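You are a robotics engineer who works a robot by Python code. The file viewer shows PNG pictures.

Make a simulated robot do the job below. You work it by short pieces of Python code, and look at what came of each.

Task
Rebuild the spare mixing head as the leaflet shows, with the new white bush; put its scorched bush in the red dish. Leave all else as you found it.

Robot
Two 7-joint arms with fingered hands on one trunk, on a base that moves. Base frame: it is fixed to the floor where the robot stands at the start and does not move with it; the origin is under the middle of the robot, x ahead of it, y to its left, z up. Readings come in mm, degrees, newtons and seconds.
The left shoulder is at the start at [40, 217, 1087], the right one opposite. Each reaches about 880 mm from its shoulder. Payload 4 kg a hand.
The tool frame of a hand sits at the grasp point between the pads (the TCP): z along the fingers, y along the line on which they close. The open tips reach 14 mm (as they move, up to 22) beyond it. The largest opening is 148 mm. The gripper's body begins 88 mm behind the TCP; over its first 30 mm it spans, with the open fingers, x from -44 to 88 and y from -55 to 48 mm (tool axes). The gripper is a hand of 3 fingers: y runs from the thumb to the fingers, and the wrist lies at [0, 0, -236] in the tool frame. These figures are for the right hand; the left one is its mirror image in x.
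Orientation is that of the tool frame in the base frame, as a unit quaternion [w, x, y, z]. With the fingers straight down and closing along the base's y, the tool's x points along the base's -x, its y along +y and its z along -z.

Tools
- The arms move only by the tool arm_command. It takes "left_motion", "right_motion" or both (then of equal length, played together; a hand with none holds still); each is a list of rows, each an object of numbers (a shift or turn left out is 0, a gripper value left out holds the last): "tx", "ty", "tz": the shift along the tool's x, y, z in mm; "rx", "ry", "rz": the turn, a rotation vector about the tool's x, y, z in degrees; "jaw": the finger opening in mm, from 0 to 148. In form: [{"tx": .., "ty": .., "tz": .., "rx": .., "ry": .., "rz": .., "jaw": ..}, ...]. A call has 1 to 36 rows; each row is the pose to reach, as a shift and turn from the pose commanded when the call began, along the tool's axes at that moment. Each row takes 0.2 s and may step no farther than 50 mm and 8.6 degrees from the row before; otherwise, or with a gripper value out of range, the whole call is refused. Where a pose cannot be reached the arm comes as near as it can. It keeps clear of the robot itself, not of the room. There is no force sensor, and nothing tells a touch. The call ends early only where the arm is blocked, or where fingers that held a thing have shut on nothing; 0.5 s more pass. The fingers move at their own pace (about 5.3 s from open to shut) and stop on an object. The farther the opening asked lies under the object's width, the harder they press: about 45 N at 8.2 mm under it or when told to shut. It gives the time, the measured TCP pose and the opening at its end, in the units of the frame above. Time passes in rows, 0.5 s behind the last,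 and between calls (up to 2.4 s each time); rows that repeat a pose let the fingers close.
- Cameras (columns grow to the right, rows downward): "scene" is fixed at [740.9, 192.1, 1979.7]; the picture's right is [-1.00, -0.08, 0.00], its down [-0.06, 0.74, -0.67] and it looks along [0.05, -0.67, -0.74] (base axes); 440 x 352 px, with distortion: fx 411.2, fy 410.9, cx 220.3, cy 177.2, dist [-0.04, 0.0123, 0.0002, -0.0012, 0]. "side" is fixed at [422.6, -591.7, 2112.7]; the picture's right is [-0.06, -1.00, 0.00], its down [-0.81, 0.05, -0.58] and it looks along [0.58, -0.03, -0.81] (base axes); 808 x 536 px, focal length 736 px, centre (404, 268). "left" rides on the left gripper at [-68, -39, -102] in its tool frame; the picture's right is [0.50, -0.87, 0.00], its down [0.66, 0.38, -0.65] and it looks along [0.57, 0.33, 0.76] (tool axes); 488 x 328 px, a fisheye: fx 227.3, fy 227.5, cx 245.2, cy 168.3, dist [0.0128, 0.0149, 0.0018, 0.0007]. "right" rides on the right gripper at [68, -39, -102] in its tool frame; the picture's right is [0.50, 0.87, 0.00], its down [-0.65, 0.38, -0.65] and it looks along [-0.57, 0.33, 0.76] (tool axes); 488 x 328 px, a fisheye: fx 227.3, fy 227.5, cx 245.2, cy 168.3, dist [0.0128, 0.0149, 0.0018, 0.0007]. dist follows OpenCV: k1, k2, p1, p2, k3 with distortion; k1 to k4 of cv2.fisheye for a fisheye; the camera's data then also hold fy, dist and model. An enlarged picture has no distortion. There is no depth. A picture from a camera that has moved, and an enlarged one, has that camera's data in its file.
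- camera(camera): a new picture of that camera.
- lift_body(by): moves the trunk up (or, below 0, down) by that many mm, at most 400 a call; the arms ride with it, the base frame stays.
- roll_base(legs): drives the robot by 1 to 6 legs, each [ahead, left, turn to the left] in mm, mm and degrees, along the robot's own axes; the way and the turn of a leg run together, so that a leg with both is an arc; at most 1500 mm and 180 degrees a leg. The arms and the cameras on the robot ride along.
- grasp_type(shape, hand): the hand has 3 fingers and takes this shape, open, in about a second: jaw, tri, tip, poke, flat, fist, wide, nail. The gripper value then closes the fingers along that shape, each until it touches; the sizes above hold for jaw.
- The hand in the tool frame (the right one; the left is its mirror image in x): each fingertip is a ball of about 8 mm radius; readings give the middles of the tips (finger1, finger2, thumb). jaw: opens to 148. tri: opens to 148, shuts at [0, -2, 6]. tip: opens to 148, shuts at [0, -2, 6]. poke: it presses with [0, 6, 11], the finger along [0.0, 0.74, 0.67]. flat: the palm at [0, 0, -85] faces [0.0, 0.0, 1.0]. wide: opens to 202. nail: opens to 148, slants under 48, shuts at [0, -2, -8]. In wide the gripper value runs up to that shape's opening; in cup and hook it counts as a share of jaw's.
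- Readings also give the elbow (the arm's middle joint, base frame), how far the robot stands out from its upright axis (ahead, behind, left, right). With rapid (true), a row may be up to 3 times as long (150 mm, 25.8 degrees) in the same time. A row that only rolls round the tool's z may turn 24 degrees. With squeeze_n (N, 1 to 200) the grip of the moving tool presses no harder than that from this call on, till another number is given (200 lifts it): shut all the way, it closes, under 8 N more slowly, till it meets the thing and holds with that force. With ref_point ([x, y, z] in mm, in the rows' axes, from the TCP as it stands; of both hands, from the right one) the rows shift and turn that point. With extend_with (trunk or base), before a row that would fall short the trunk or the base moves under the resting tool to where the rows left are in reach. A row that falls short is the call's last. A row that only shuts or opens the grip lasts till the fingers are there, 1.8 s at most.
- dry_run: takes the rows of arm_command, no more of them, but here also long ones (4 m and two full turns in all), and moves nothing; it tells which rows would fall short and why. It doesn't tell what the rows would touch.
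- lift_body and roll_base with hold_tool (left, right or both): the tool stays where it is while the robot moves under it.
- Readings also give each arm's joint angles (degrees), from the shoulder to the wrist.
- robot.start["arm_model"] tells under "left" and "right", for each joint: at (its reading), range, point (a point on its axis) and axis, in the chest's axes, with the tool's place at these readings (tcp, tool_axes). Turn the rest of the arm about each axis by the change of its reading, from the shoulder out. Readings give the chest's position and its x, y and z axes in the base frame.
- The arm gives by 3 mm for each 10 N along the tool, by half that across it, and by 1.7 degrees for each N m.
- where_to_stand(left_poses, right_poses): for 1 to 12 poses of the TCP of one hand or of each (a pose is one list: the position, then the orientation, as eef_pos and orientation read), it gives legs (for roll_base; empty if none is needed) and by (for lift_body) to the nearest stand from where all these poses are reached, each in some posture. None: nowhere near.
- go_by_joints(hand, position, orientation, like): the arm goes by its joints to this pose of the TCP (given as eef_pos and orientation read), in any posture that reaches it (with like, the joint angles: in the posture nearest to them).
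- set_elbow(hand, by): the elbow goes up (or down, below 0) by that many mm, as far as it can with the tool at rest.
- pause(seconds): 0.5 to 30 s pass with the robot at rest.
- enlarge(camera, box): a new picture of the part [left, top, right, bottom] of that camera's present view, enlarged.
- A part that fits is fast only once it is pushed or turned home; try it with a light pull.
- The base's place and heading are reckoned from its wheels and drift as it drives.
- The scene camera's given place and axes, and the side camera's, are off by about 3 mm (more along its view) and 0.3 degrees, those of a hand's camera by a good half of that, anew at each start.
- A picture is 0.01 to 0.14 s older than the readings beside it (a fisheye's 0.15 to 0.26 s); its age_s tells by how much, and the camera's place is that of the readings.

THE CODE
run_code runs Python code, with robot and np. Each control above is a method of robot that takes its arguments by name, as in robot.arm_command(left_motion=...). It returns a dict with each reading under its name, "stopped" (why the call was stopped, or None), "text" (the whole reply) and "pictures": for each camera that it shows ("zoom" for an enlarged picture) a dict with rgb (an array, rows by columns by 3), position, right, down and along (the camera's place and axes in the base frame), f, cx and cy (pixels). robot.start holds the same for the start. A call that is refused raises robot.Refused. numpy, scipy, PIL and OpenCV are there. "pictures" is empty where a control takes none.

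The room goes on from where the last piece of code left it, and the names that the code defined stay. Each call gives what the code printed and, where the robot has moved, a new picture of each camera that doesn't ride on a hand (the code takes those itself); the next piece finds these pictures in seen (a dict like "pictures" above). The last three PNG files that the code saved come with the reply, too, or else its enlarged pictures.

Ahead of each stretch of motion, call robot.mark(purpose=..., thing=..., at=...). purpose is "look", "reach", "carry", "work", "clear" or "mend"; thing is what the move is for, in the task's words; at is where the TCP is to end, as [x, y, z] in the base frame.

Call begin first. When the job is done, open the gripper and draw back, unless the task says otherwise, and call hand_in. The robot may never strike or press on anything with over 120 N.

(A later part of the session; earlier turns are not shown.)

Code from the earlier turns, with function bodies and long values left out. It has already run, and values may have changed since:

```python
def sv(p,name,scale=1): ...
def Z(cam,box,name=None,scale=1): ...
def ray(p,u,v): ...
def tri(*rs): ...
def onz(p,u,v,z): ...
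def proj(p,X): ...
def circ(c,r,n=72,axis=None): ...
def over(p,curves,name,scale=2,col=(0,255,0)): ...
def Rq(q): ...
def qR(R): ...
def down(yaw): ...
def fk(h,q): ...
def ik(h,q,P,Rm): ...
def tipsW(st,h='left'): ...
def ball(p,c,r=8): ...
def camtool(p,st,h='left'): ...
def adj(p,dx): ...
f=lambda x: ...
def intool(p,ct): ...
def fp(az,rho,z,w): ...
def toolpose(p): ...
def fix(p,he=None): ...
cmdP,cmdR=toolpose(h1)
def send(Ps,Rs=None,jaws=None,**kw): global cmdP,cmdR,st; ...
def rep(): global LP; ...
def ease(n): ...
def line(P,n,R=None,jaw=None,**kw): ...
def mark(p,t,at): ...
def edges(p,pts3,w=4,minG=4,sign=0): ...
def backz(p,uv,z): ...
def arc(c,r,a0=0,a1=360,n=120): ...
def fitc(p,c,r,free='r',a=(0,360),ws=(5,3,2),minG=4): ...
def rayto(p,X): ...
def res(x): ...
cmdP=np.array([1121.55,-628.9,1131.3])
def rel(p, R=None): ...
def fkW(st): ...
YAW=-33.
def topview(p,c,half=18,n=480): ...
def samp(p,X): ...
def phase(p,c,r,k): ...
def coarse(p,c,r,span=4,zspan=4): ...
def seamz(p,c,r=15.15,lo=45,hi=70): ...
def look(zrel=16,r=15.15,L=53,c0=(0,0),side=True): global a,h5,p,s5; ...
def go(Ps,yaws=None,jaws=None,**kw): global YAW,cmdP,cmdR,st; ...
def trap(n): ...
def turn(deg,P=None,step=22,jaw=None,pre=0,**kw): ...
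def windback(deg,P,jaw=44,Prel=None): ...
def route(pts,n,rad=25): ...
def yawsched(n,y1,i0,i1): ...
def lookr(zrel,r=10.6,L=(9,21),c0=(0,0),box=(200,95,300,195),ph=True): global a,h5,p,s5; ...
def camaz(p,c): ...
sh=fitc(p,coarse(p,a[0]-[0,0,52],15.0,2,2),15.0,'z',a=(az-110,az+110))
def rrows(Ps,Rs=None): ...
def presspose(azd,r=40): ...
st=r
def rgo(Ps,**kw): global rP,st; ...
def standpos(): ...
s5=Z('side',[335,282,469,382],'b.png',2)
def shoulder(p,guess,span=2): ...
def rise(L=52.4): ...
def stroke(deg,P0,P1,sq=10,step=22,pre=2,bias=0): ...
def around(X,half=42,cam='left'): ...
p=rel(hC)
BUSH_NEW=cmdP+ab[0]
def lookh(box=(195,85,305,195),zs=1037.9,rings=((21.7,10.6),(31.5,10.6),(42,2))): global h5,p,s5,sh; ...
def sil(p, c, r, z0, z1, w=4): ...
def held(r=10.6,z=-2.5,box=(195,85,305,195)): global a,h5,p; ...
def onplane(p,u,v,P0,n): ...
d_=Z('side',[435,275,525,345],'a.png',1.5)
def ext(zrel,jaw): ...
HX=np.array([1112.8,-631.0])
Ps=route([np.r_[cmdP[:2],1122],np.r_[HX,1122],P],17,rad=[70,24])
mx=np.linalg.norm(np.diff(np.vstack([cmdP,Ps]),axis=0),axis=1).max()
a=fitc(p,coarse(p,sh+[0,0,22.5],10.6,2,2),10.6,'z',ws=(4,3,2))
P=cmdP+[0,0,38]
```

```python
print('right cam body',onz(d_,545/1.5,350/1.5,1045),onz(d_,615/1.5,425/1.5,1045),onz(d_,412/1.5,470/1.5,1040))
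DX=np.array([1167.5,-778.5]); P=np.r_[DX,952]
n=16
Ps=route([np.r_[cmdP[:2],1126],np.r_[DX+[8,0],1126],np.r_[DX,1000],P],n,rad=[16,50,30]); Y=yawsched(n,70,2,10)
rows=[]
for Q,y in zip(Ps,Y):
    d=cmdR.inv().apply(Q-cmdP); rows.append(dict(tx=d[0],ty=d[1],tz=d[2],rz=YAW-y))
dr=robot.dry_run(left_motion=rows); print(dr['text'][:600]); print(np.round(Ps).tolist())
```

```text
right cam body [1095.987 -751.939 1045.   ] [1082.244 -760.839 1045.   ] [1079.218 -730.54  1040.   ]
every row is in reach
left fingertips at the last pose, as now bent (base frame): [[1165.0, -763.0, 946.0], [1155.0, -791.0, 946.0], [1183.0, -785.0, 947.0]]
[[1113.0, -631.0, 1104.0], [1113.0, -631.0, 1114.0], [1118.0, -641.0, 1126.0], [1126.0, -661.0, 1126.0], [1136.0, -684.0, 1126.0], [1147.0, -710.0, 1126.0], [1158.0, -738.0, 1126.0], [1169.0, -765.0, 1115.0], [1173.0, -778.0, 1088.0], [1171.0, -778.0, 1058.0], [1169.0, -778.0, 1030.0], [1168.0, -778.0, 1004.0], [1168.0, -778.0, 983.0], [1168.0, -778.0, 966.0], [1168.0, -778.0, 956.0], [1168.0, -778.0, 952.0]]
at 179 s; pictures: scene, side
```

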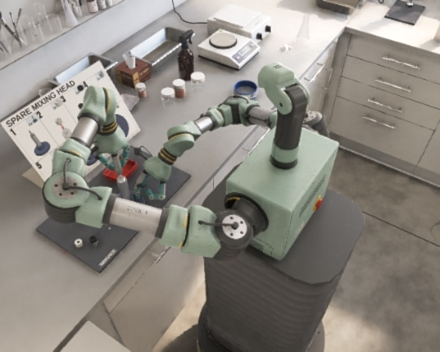

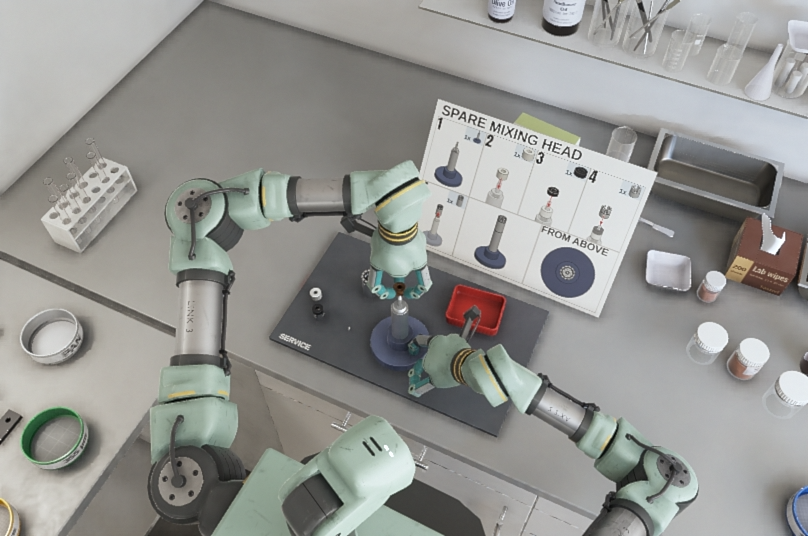

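```python
P=np.r_[DX,943]
mark('carry','scorched bush',np.r_[DX,932])
Ps=route([np.r_[cmdP[:2],1126],np.r_[DX+[8,0],1126],np.r_[DX,1000],P],n,rad=[16,50,30])
go(Ps,Y)
hc=robot.camera(camera='left')['pictures']['left']; LP=hc
h6=Z('left',[135,35,355,255]); sv(h6,'a.png',2)
d2=Z('side',[435,275,525,345],'b.png',1.5)
rc=robot.camera(camera='right')['pictures']['right']; sv(rc,'c.png',2)
```

```text
t 182.2 cmd [1167.5 -778.5  943. ] read [1168.2, -779.4, 943.3] campose [1166.84 -780.78  943.  ] zaxis [-0.004 -0.003 -1.   ] w 16.7 tips [[-13.0, 7.8, 5.9], [14.2, 8.3, 5.2], [0.4, -15.8, 6.0]] chest [629.7, -521.9, 1183.6]
   yaw 70.0 joints [93.5, 10.3, -98.1, 63.7, -115.2, 101.9, 31.5]
at 182 s; pictures: scene, side, a.png, b.png, c.png
```

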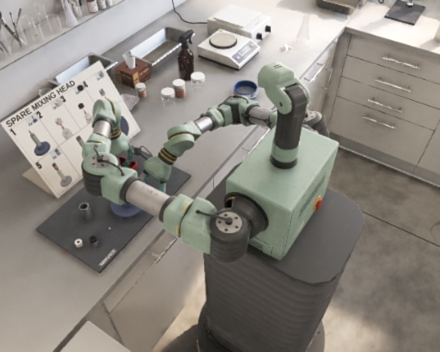

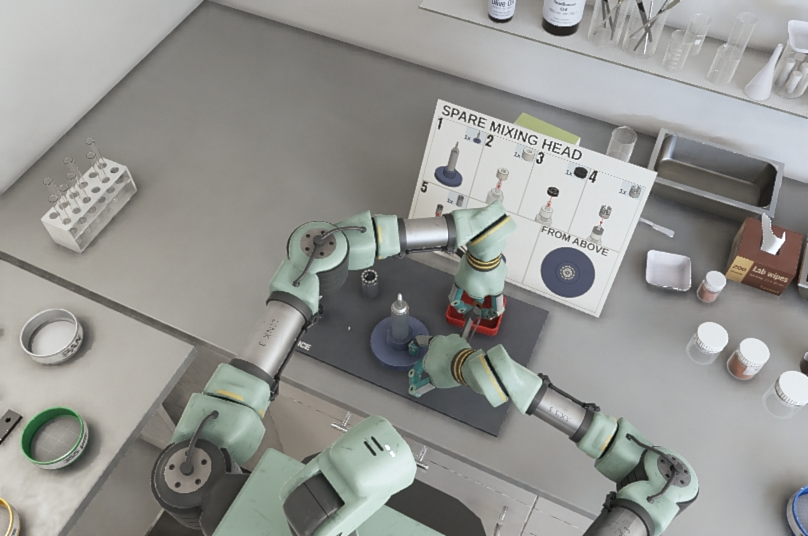

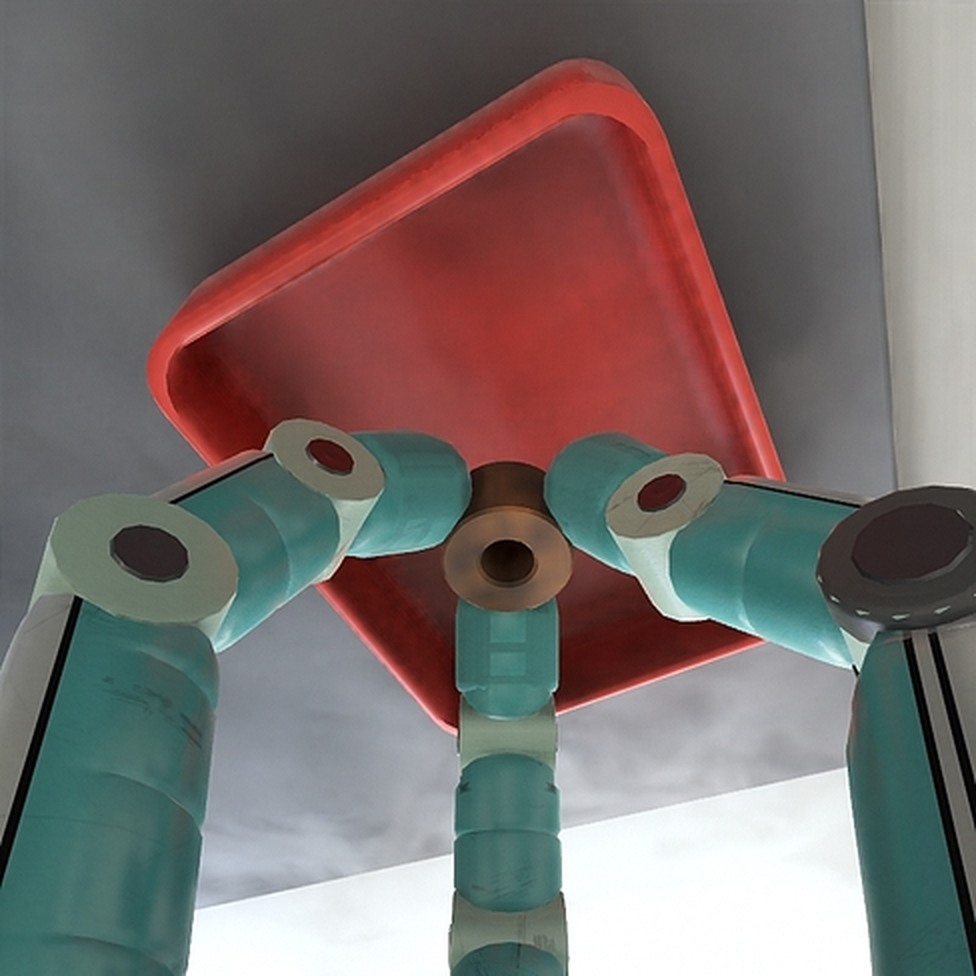

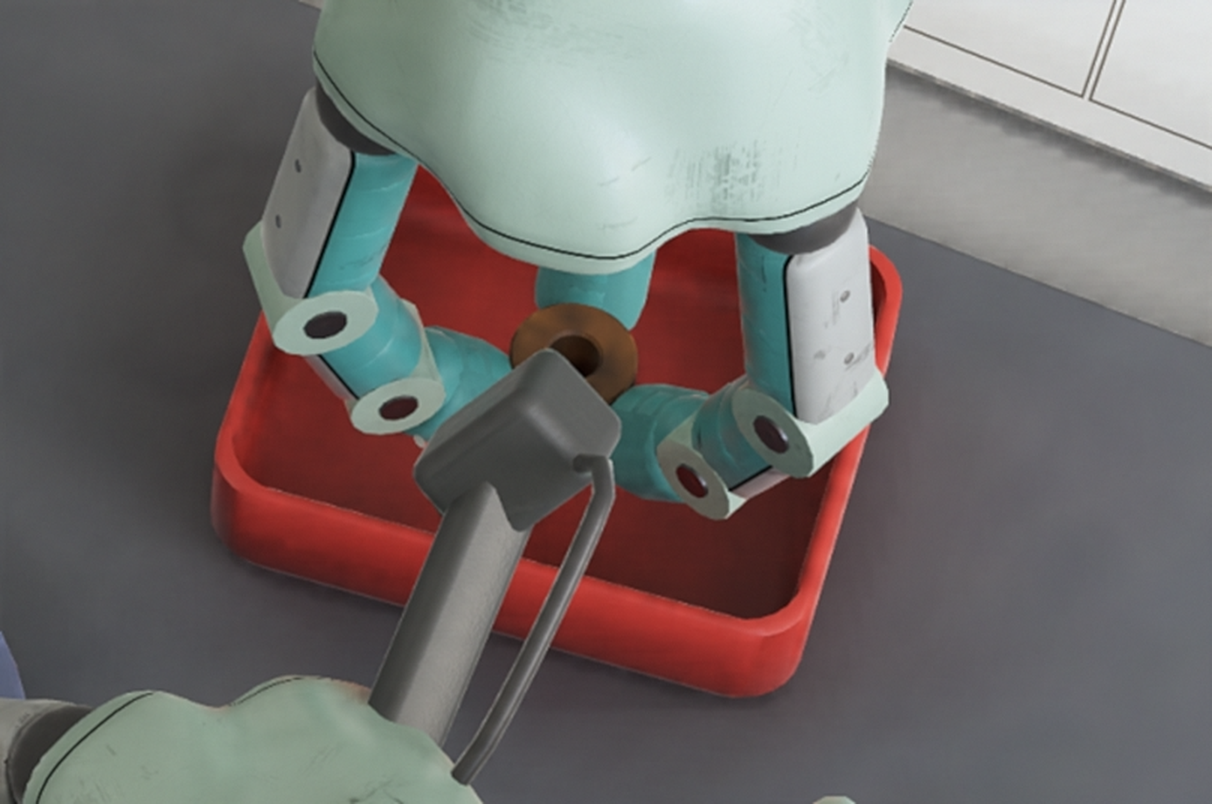

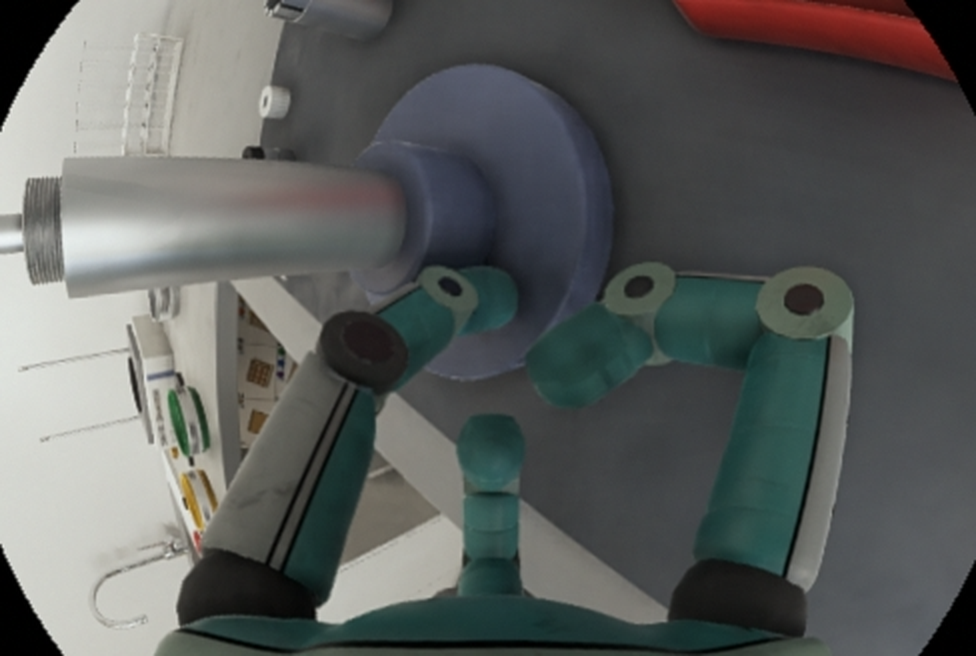

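```python
q=rel(h6)
E2={'left':[(220,322),(540,135)],'front':[(180,420),(420,690)],'back':[(675,200),(765,460)],'right':[(580,704),(750,641)]}
for zr_ in (-10,-13,-16,-19):
    out=[]
    for k,(u,v) in E2.items():
        A_=onz(q,u[0]/2,u[1]/2,zr_)[:2];B_=onz(q,v[0]/2,v[1]/2,zr_)[:2]; t=(B_-A_)/np.linalg.norm(B_-A_); n_=np.array([-t[1],t[0]]); n_*=np.sign(n_@A_); out.append((k,round(float(np.degrees(np.arctan2(n_[1],n_[0]))),1),round(float(n_@A_),1)))
    print(zr_,out,'size',out[0][2]+out[3][2],out[1][2]+out[2][2])
# outer wall on the near side: top edge and foot
for z_ in (-10,-13,-16,-19): print(z_,onz(q,400/2,192/2,z_)[:2]@[0.358,0.934])
for z_ in (-33,-35,-37): print(z_,onz(q,390/2,165/2,z_)[:2]@[0.358,0.934])
```

```text
-10 [('left', 67.8, 48.2), ('front', 158.7, 34.2), ('back', -22.6, 40.8), ('right', -110.1, 46.7)] size 94.9 75.0
-13 [('left', 67.8, 47.6), ('front', 158.7, 36.1), ('back', -22.6, 40.9), ('right', -110.1, 49.8)] size 97.4 77.0
-16 [('left', 67.8, 47.0), ('front', 158.7, 38.0), ('back', -22.6, 41.1), ('right', -110.1, 53.0)] size 100.0 79.1
-19 [('left', 67.8, 46.4), ('front', 158.7, 39.9), ('back', -22.6, 41.3), ('right', -110.1, 56.2)] size 102.6 81.19999999999999
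-10 50.45786893120812
-13 49.91425599361657
-16 49.37064305602503
-19 48.82703011843349
-33 50.08604681261841
-35 49.78051909816193
-37 49.474991383705465
at 182 s; pictures: none, as the robot has not moved
```

```python
P=np.r_[DX+[-4.5,1.8],928.0]
mark('carry','scorched bush',P)
go([cmdP+(P-cmdP)*np.array([min(1,k*1.3),min(1,k*1.3),k]) for k in ease(4)])
mark('clear','scorched bush',P)
go([P],jaws=[23])
h6=Z('left',[135,35,355,255]); sv(h6,'a.png',2)
d2=Z('side',[435,275,525,345],'b.png',1.5)
```

```text
t 183.2 cmd [1163.  -776.7  928. ] read [1162.6, -778.6, 930.8] campose [1162.46 -780.86  929.19] zaxis [-0.004 -0.007 -1.   ] w 16.8 tips [[-13.0, 7.8, 5.9], [14.2, 8.3, 5.2], [0.4, -15.8, 6.0]] chest [629.5, -521.7, 1183.7]
   yaw 70.0 joints [92.1, 10.6, -98.1, 65.2, -115.9, 100.5, 33.4]
t 184.5 cmd [1163.  -776.7  928. ] read [1162.3, -779.0, 930.4] campose [1162.17 -781.28  928.73] zaxis [-0.003 -0.007 -1.   ] w 23.4 tips [[-15.7, 7.5, 4.6], [18.1, 9.6, 5.8], [-0.1, -18.2, 5.5]] chest [629.4, -523.4, 1185.4]
   yaw 70.0 joints [92.0, 10.6, -98.1, 65.1, -116.0, 100.4, 33.4]
at 184 s; pictures: scene, side, a.png, b.png
```

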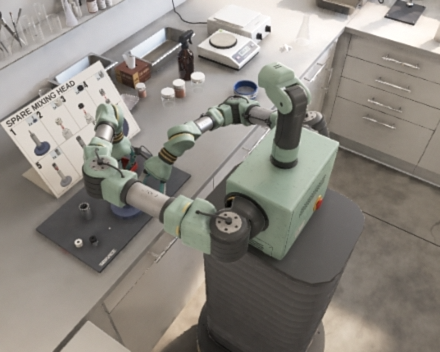

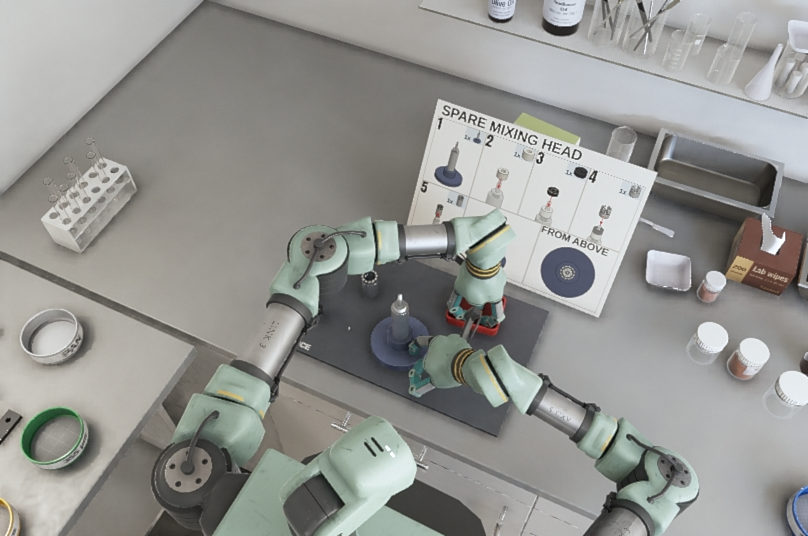

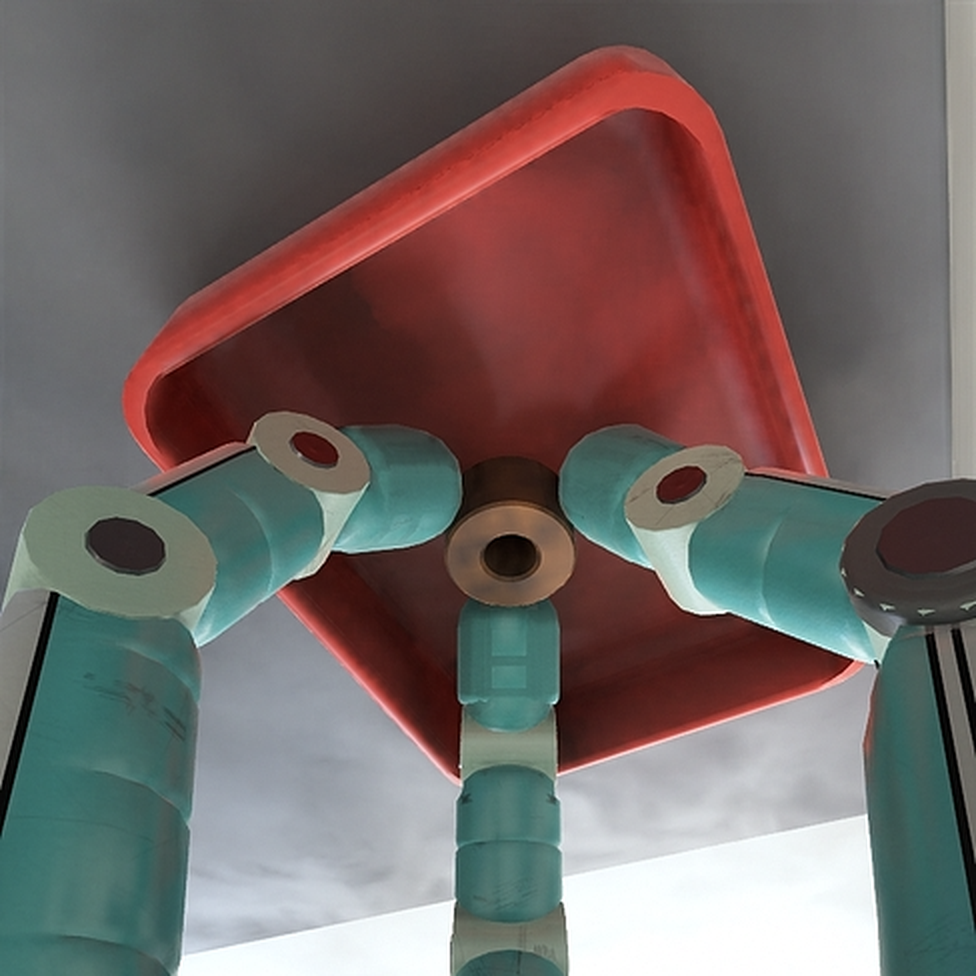

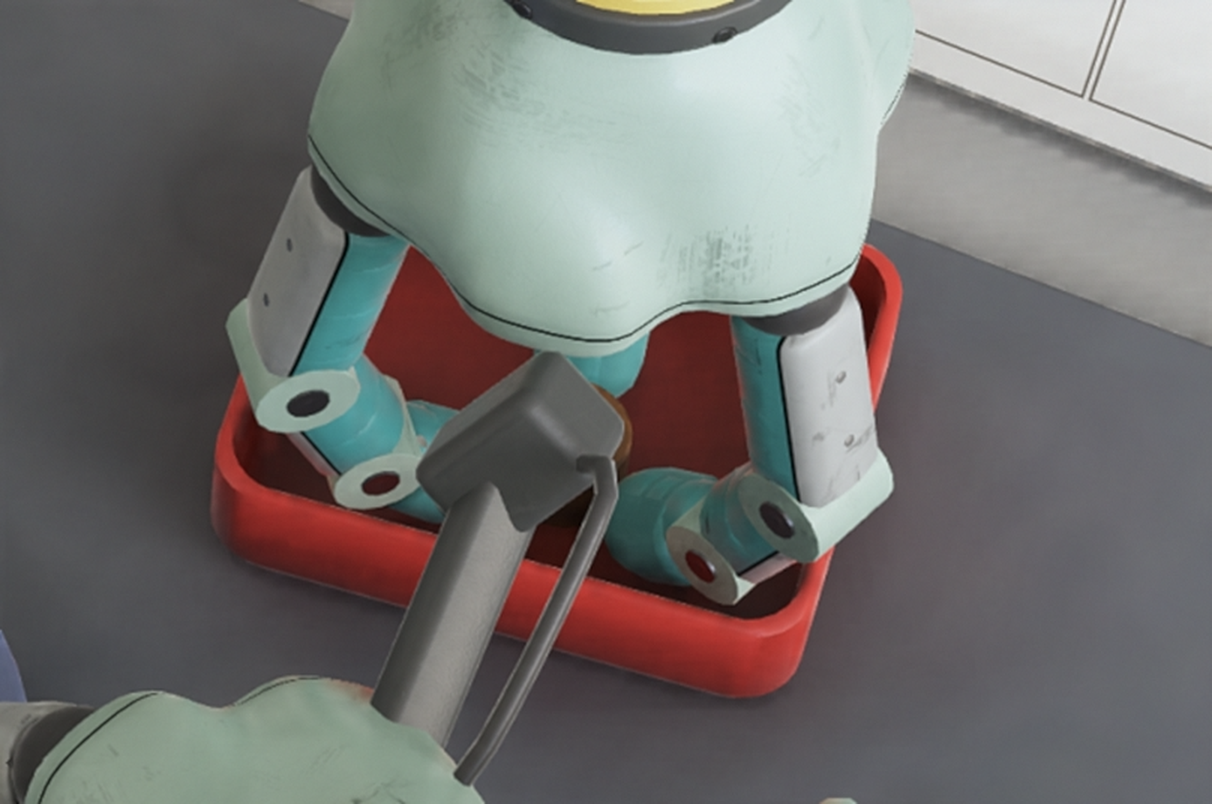

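```python
s5=Z('side',[335,272,469,372],'b.png',1.5); print(standpos(), st['left_elbow'])
Z('scene',[80,130,170,225],'a.png',1.5)
rc=robot.camera(camera='right')['pictures']['right']; sv(rc,'c.png',2)
```

```text
[0.05 2.55] [1103.6, -504.8, 1192.0]
at 184 s; pictures: b.png, a.png, c.png
```

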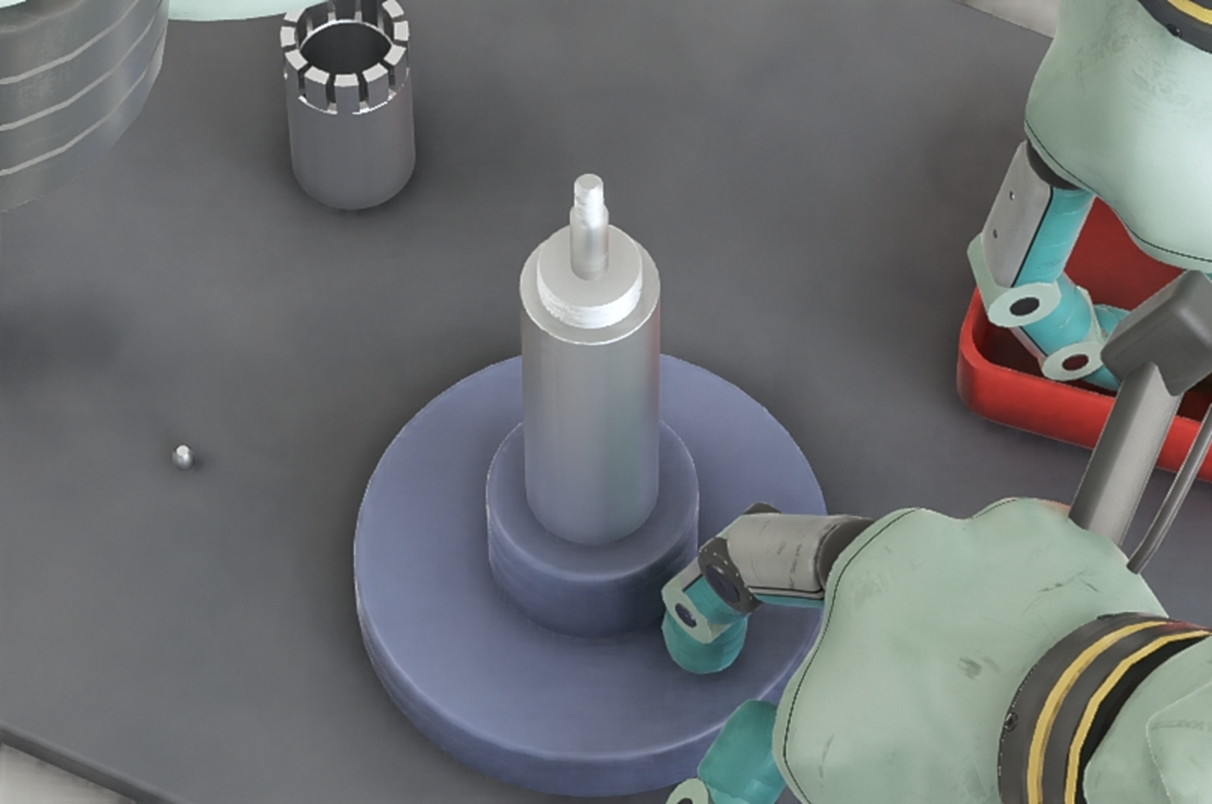

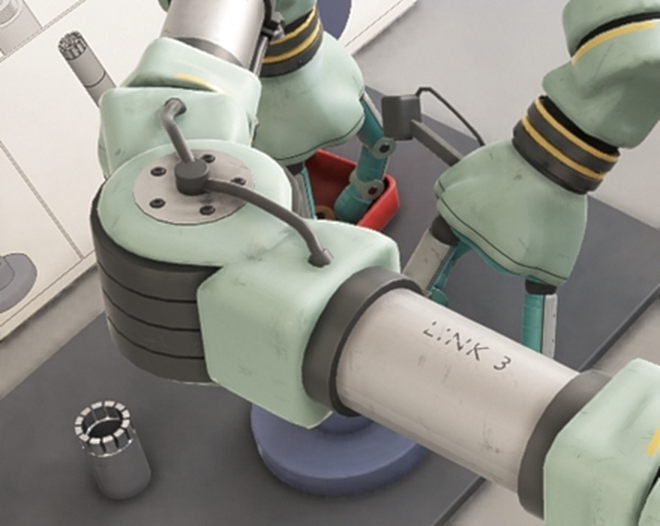

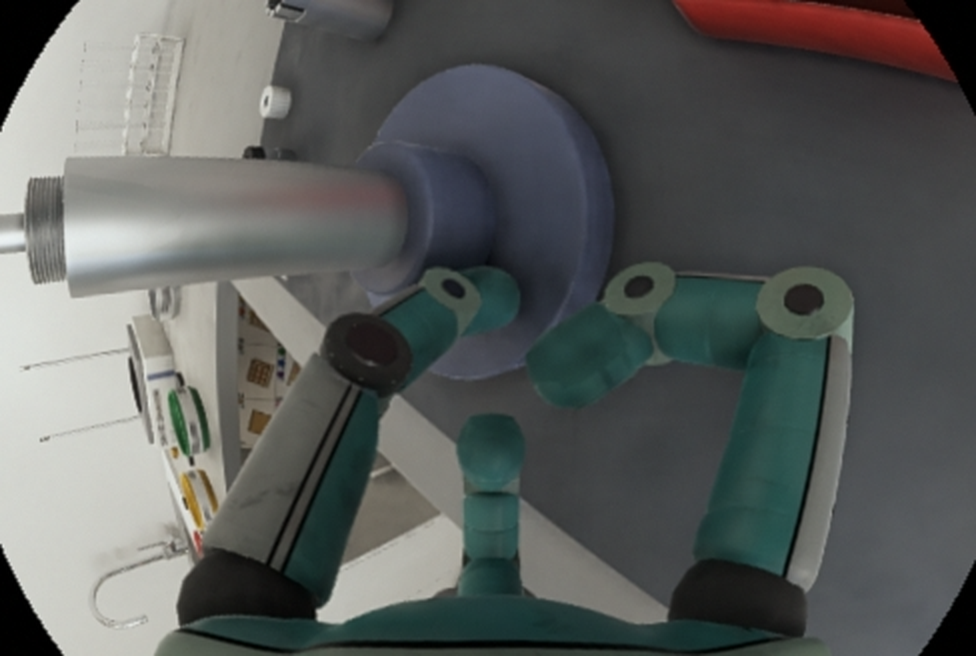

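```python
P=np.r_[BUSH_NEW[:2]+[0.8,0.5],931]
mark('reach','new white bush',P)
n=22
Ps=route([np.r_[cmdP[:2],965],np.r_[cmdP[:2]+[16,0],1105],np.r_[P[:2],1105],P],n,rad=[15,60,100]); Y=yawsched(n,87,8,16)
print(np.round(Ps).tolist()); mx=np.linalg.norm(np.diff(np.vstack([cmdP,Ps]),axis=0),axis=1).max(); print(mx); assert mx<50
go(Ps,Y,[None]*7+[35]*(n-7))
LP=robot.camera(camera='left')['pictures']['left']
h5=Z('left',[195,85,305,195]);p=rel(h5)
a=fitc(p,coarse(p,[-1,-.5,-9.7],10.6,3,2),10.6,'z',ws=(4,3,2)); print('rel',a,cmdP+a[0])
over(p,[circ(a[0]-[0,0,l],10.6,48) for l in (0,13.4)],'a.png',2)
s_=Z('side',[275,265,365,325],'b.png',1.5)
d2=Z('side',[435,275,525,345],'c.png',1)
```

```text
[[1163.0, -777.0, 932.0], [1163.0, -777.0, 942.0], [1163.0, -777.0, 958.0], [1165.0, -777.0, 980.0], [1168.0, -777.0, 1006.0], [1171.0, -777.0, 1037.0], [1176.0, -773.0, 1070.0], [1182.0, -752.0, 1097.0], [1190.0, -715.0, 1105.0], [1196.0, -676.0, 1105.0], [1203.0, -636.0, 1105.0], [1210.0, -596.0, 1105.0], [1217.0, -557.0, 1104.0], [1224.0, -520.0, 1094.0], [1228.0, -493.0, 1071.0], [1231.0, -480.0, 1040.0], [1231.0, -476.0, 1009.0], [1231.0, -476.0, 983.0], [1231.0, -476.0, 961.0], [1231.0, -476.0, 945.0], [1231.0, -476.0, 935.0], [1231.0, -476.0, 931.0]]
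40.59490952106226
t 189.3 cmd [1231.19 -476.13  931.  ] read [1232.1, -475.7, 928.9] campose [1233.58 -474.93  929.69] zaxis [ 0.001 -0.005 -1.   ] w 32.1 tips [[-21.1, 12.6, 5.6], [22.5, 12.9, 6.3], [0.0, -25.5, 5.4]] chest [628.5, -520.9, 1184.9]
   yaw 87.0 joints [94.7, 55.7, -100.4, 96.9, -119.0, 99.7, 37.4]
rel (array([-2.839, -0.228, -9.952]), 10.6, 120, 0.024380589940620645) [1228.352 -476.353  921.048]
at 189 s; pictures: scene, side, a.png, b.png, c.png
```

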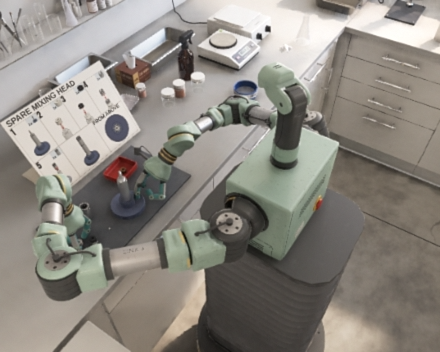

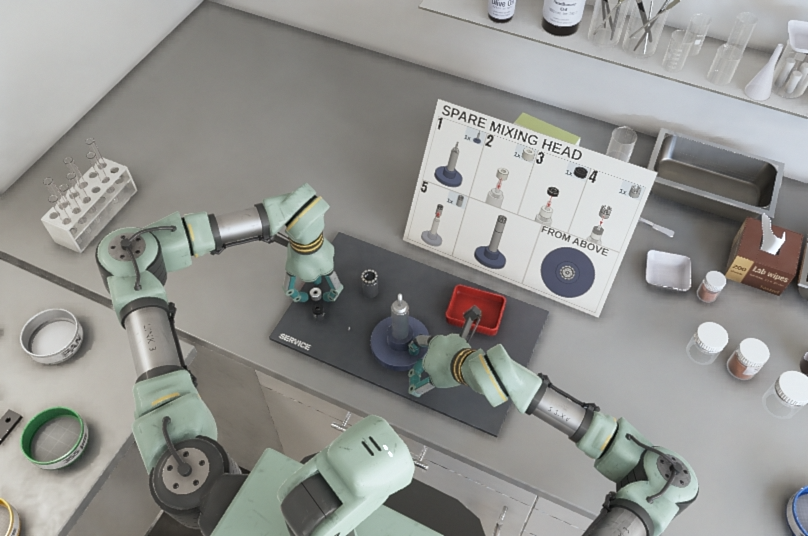

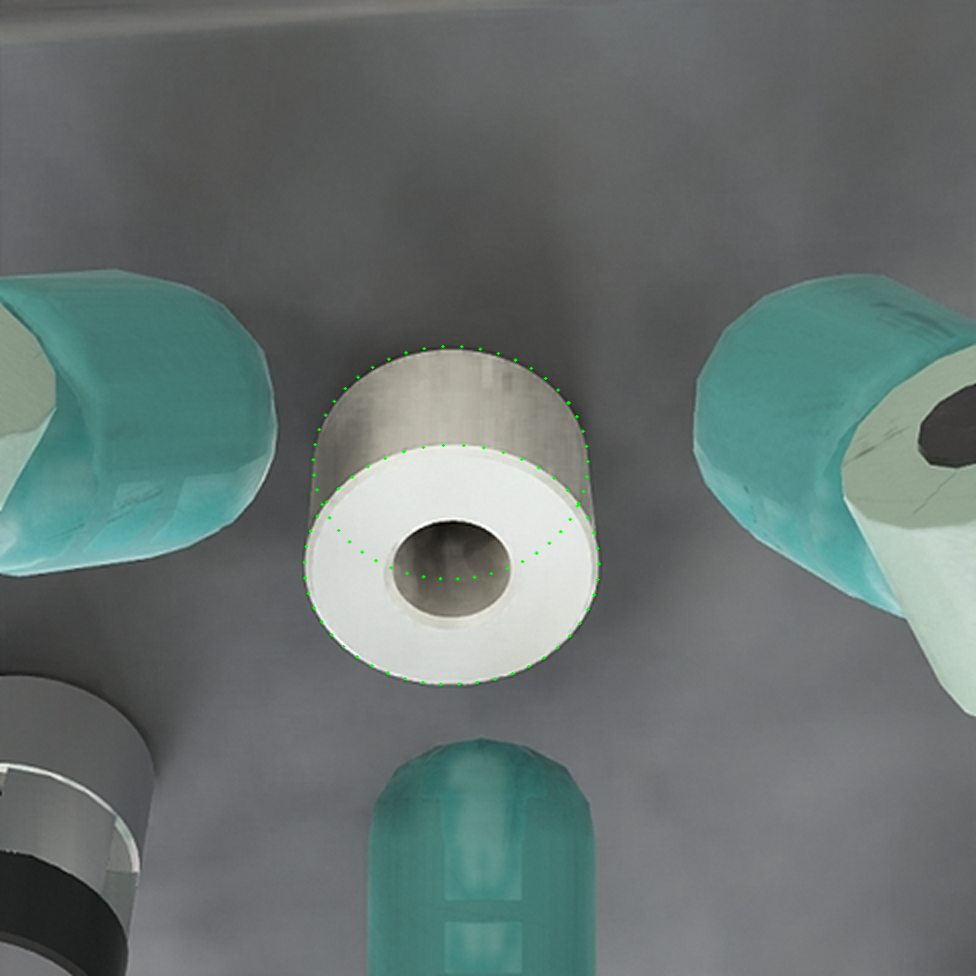

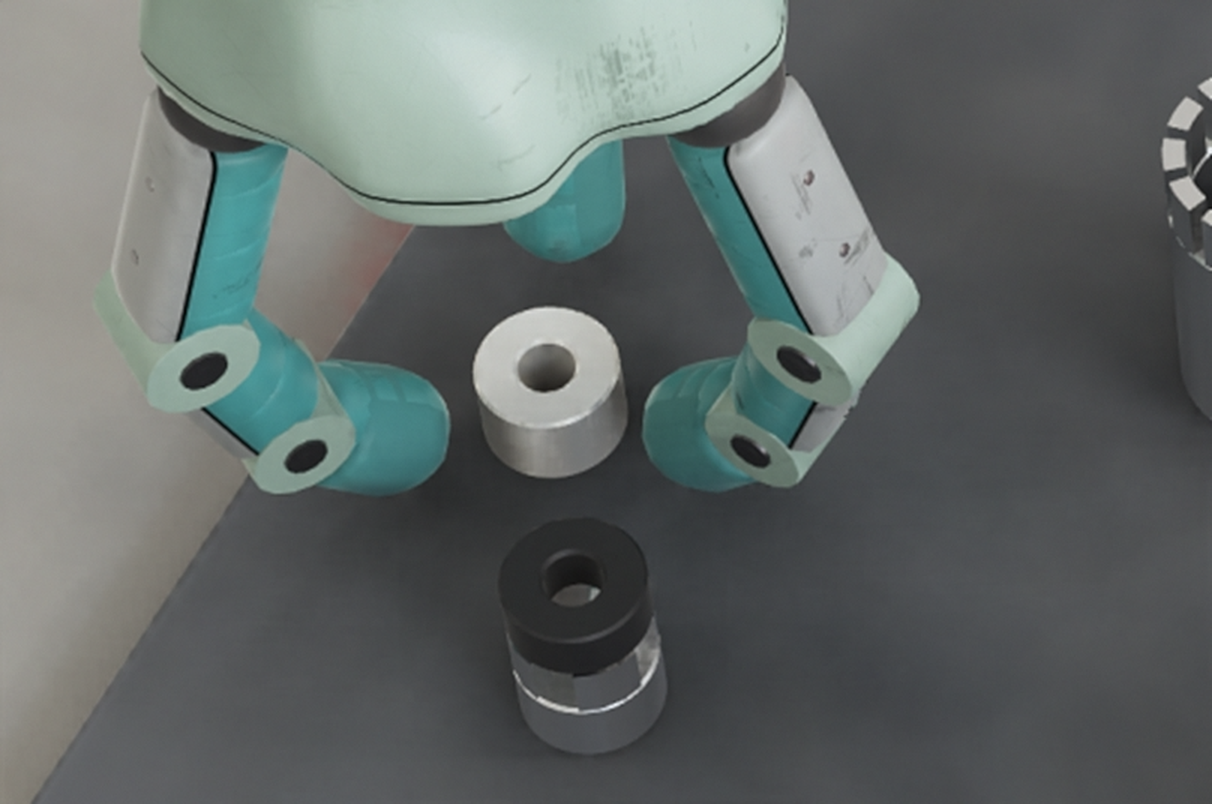

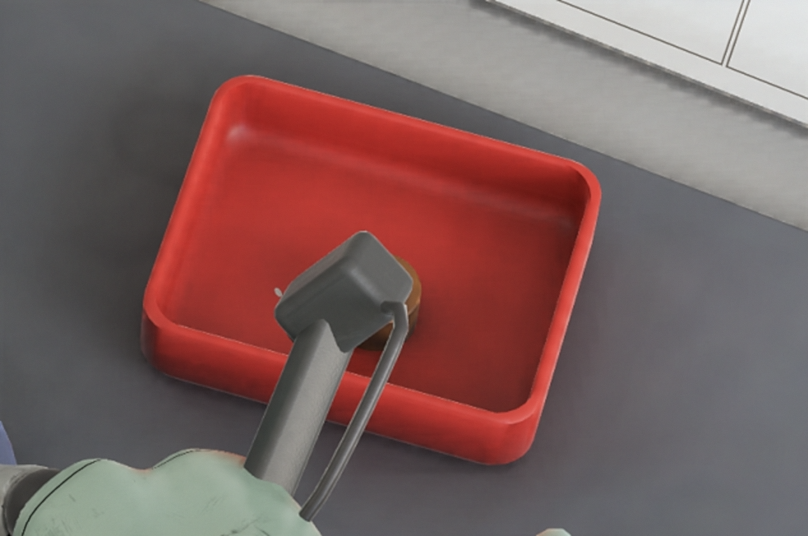

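```python
P=cmdP+[-1.9,0.4,-6.7]
mark('reach','new white bush',P)
go([cmdP+(P-cmdP)*k for k in ease(3)])
h5=Z('left',[195,85,305,195]);p=rel(h5)
a=fitc(p,coarse(p,[-1,-.5,-3.2],10.6,3,2),10.6,'z',ws=(4,3,2)); print('rel',a,cmdP+a[0])
over(p,[circ(a[0]-[0,0,l],10.6,48) for l in (0,13.4)],'a.png',2)
if abs(a[0][2]+3)<0.8 and np.linalg.norm(a[0][:2]-[-.9,-.6])<1.3:
    go([P,P],jaws=[0,0],squeeze_n=8)
    b0=held(z=-3); over(p,[circ(a[0]-[0,0,l],10.6,48) for l in (0,13.4)],'b.png',2)
```

```text
t 190.1 cmd [1229.29 -475.73  924.3 ] read [1231.0, -476.3, 925.3] campose [1231.31 -476.47  924.55] zaxis [ 0.002 -0.007 -1.   ] w 32.3 tips [[-21.9, 12.2, 6.0], [22.5, 12.9, 6.3], [0.0, -25.5, 5.4]] chest [628.1, -520.9, 1185.0]
   yaw 87.0 joints [94.1, 55.7, -100.3, 97.3, -119.2, 99.1, 38.2]
rel (array([-1.304, -0.027, -3.698]), 10.6, 120, 0.02839928270263048) [1227.987 -475.753  920.602]
t 191.8 cmd [1229.29 -475.73  924.3 ] read [1230.3, -477.2, 924.5] campose [1229.98 -476.76  925.22] zaxis [-0.    -0.003 -1.   ] w 15.4 tips [[-17.6, 10.0, 6.2], [12.1, 6.6, 5.1], [0.3, -11.7, 4.7]] chest [629.6, -520.5, 1186.0]
   yaw 87.0 joints [94.1, 55.6, -100.4, 97.3, -119.2, 99.2, 38.2]
held top (array([-2.367,  3.71 , -0.996]), 10.6, 40, 0.12674333879396382)
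at 192 s; pictures: scene, side, a.png, b.png
```

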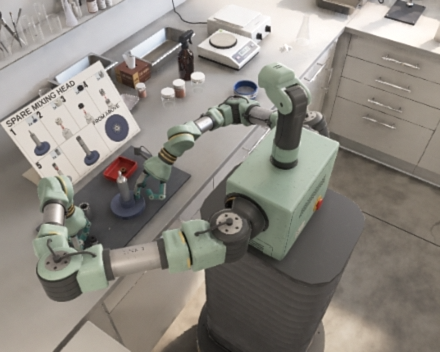

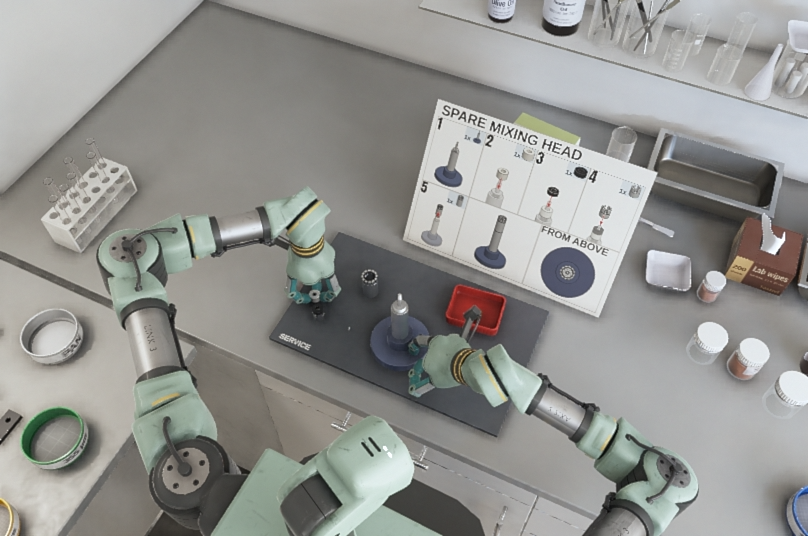

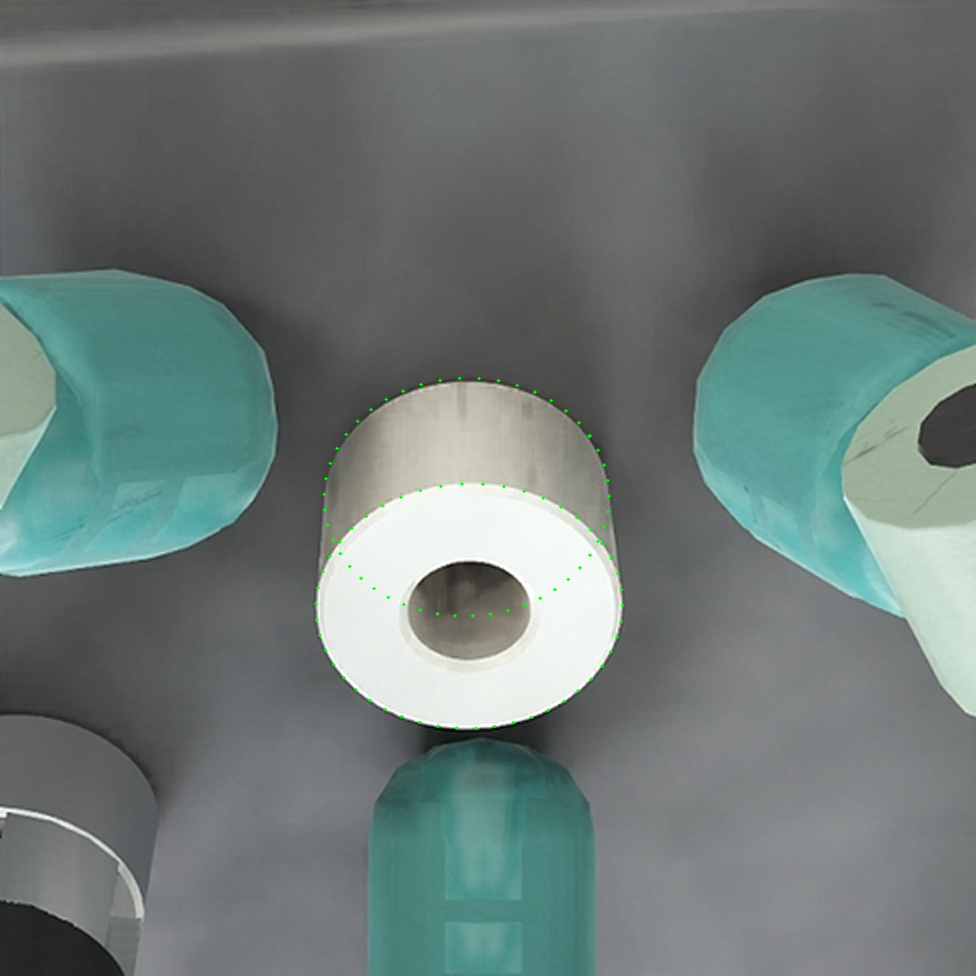

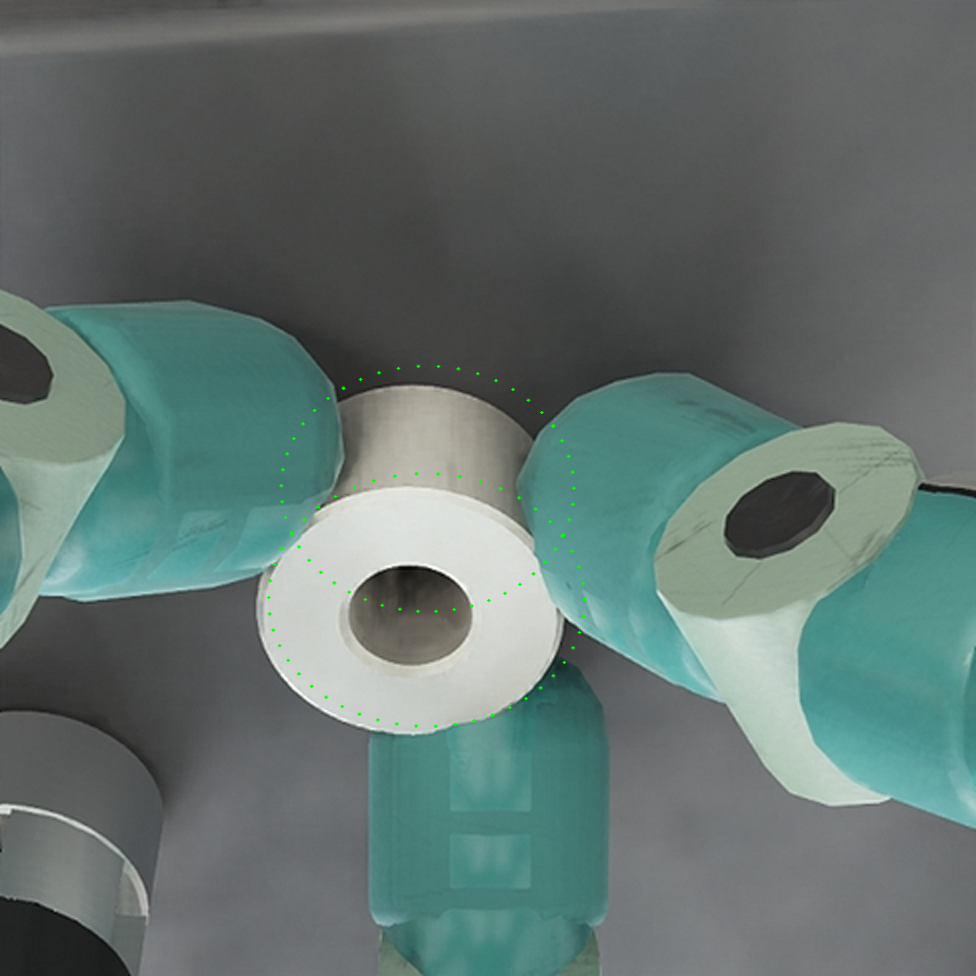

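```python
h5=Z('left',[195,85,305,195]);p=rel(h5)
g=onz(p,411/2,612/2,-3.7); az=camaz(p,g)
a=fitc(p,coarse(p,g,10.6,1.5,2),10.6,'z',ws=(4,3,2)); print('rel',a)
bt=cmdR.inv().apply(a[0]); tips=np.array(st['left_fingertips']); print(bt,tips)
T_=np.array([[-17.6,10.0],[12.1,6.6],[0.3,-11.7]]); d=T_-bt[:2]; print(np.linalg.norm(d,axis=1),np.degrees(np.arctan2(d[:,1],d[:,0])))
over(p,[circ(a[0]-[0,0,l],10.6,48) for l in (0,13.2)],'a.png',2)
s_=Z('side',[275,265,365,325],'b.png',1.5)
```

```text
rel (array([-4.554,  2.399, -2.838]), 10.6, 115, 0.04970689313712029)
[-2.158  4.673  2.838] [[-17.6  10.    6.2]
 [ 12.1   6.6   5.1]
 [  0.3 -11.7   4.7]]
[16.335 14.387 16.556] [160.967   7.697 -81.463]
at 192 s; pictures: a.png, b.png
```

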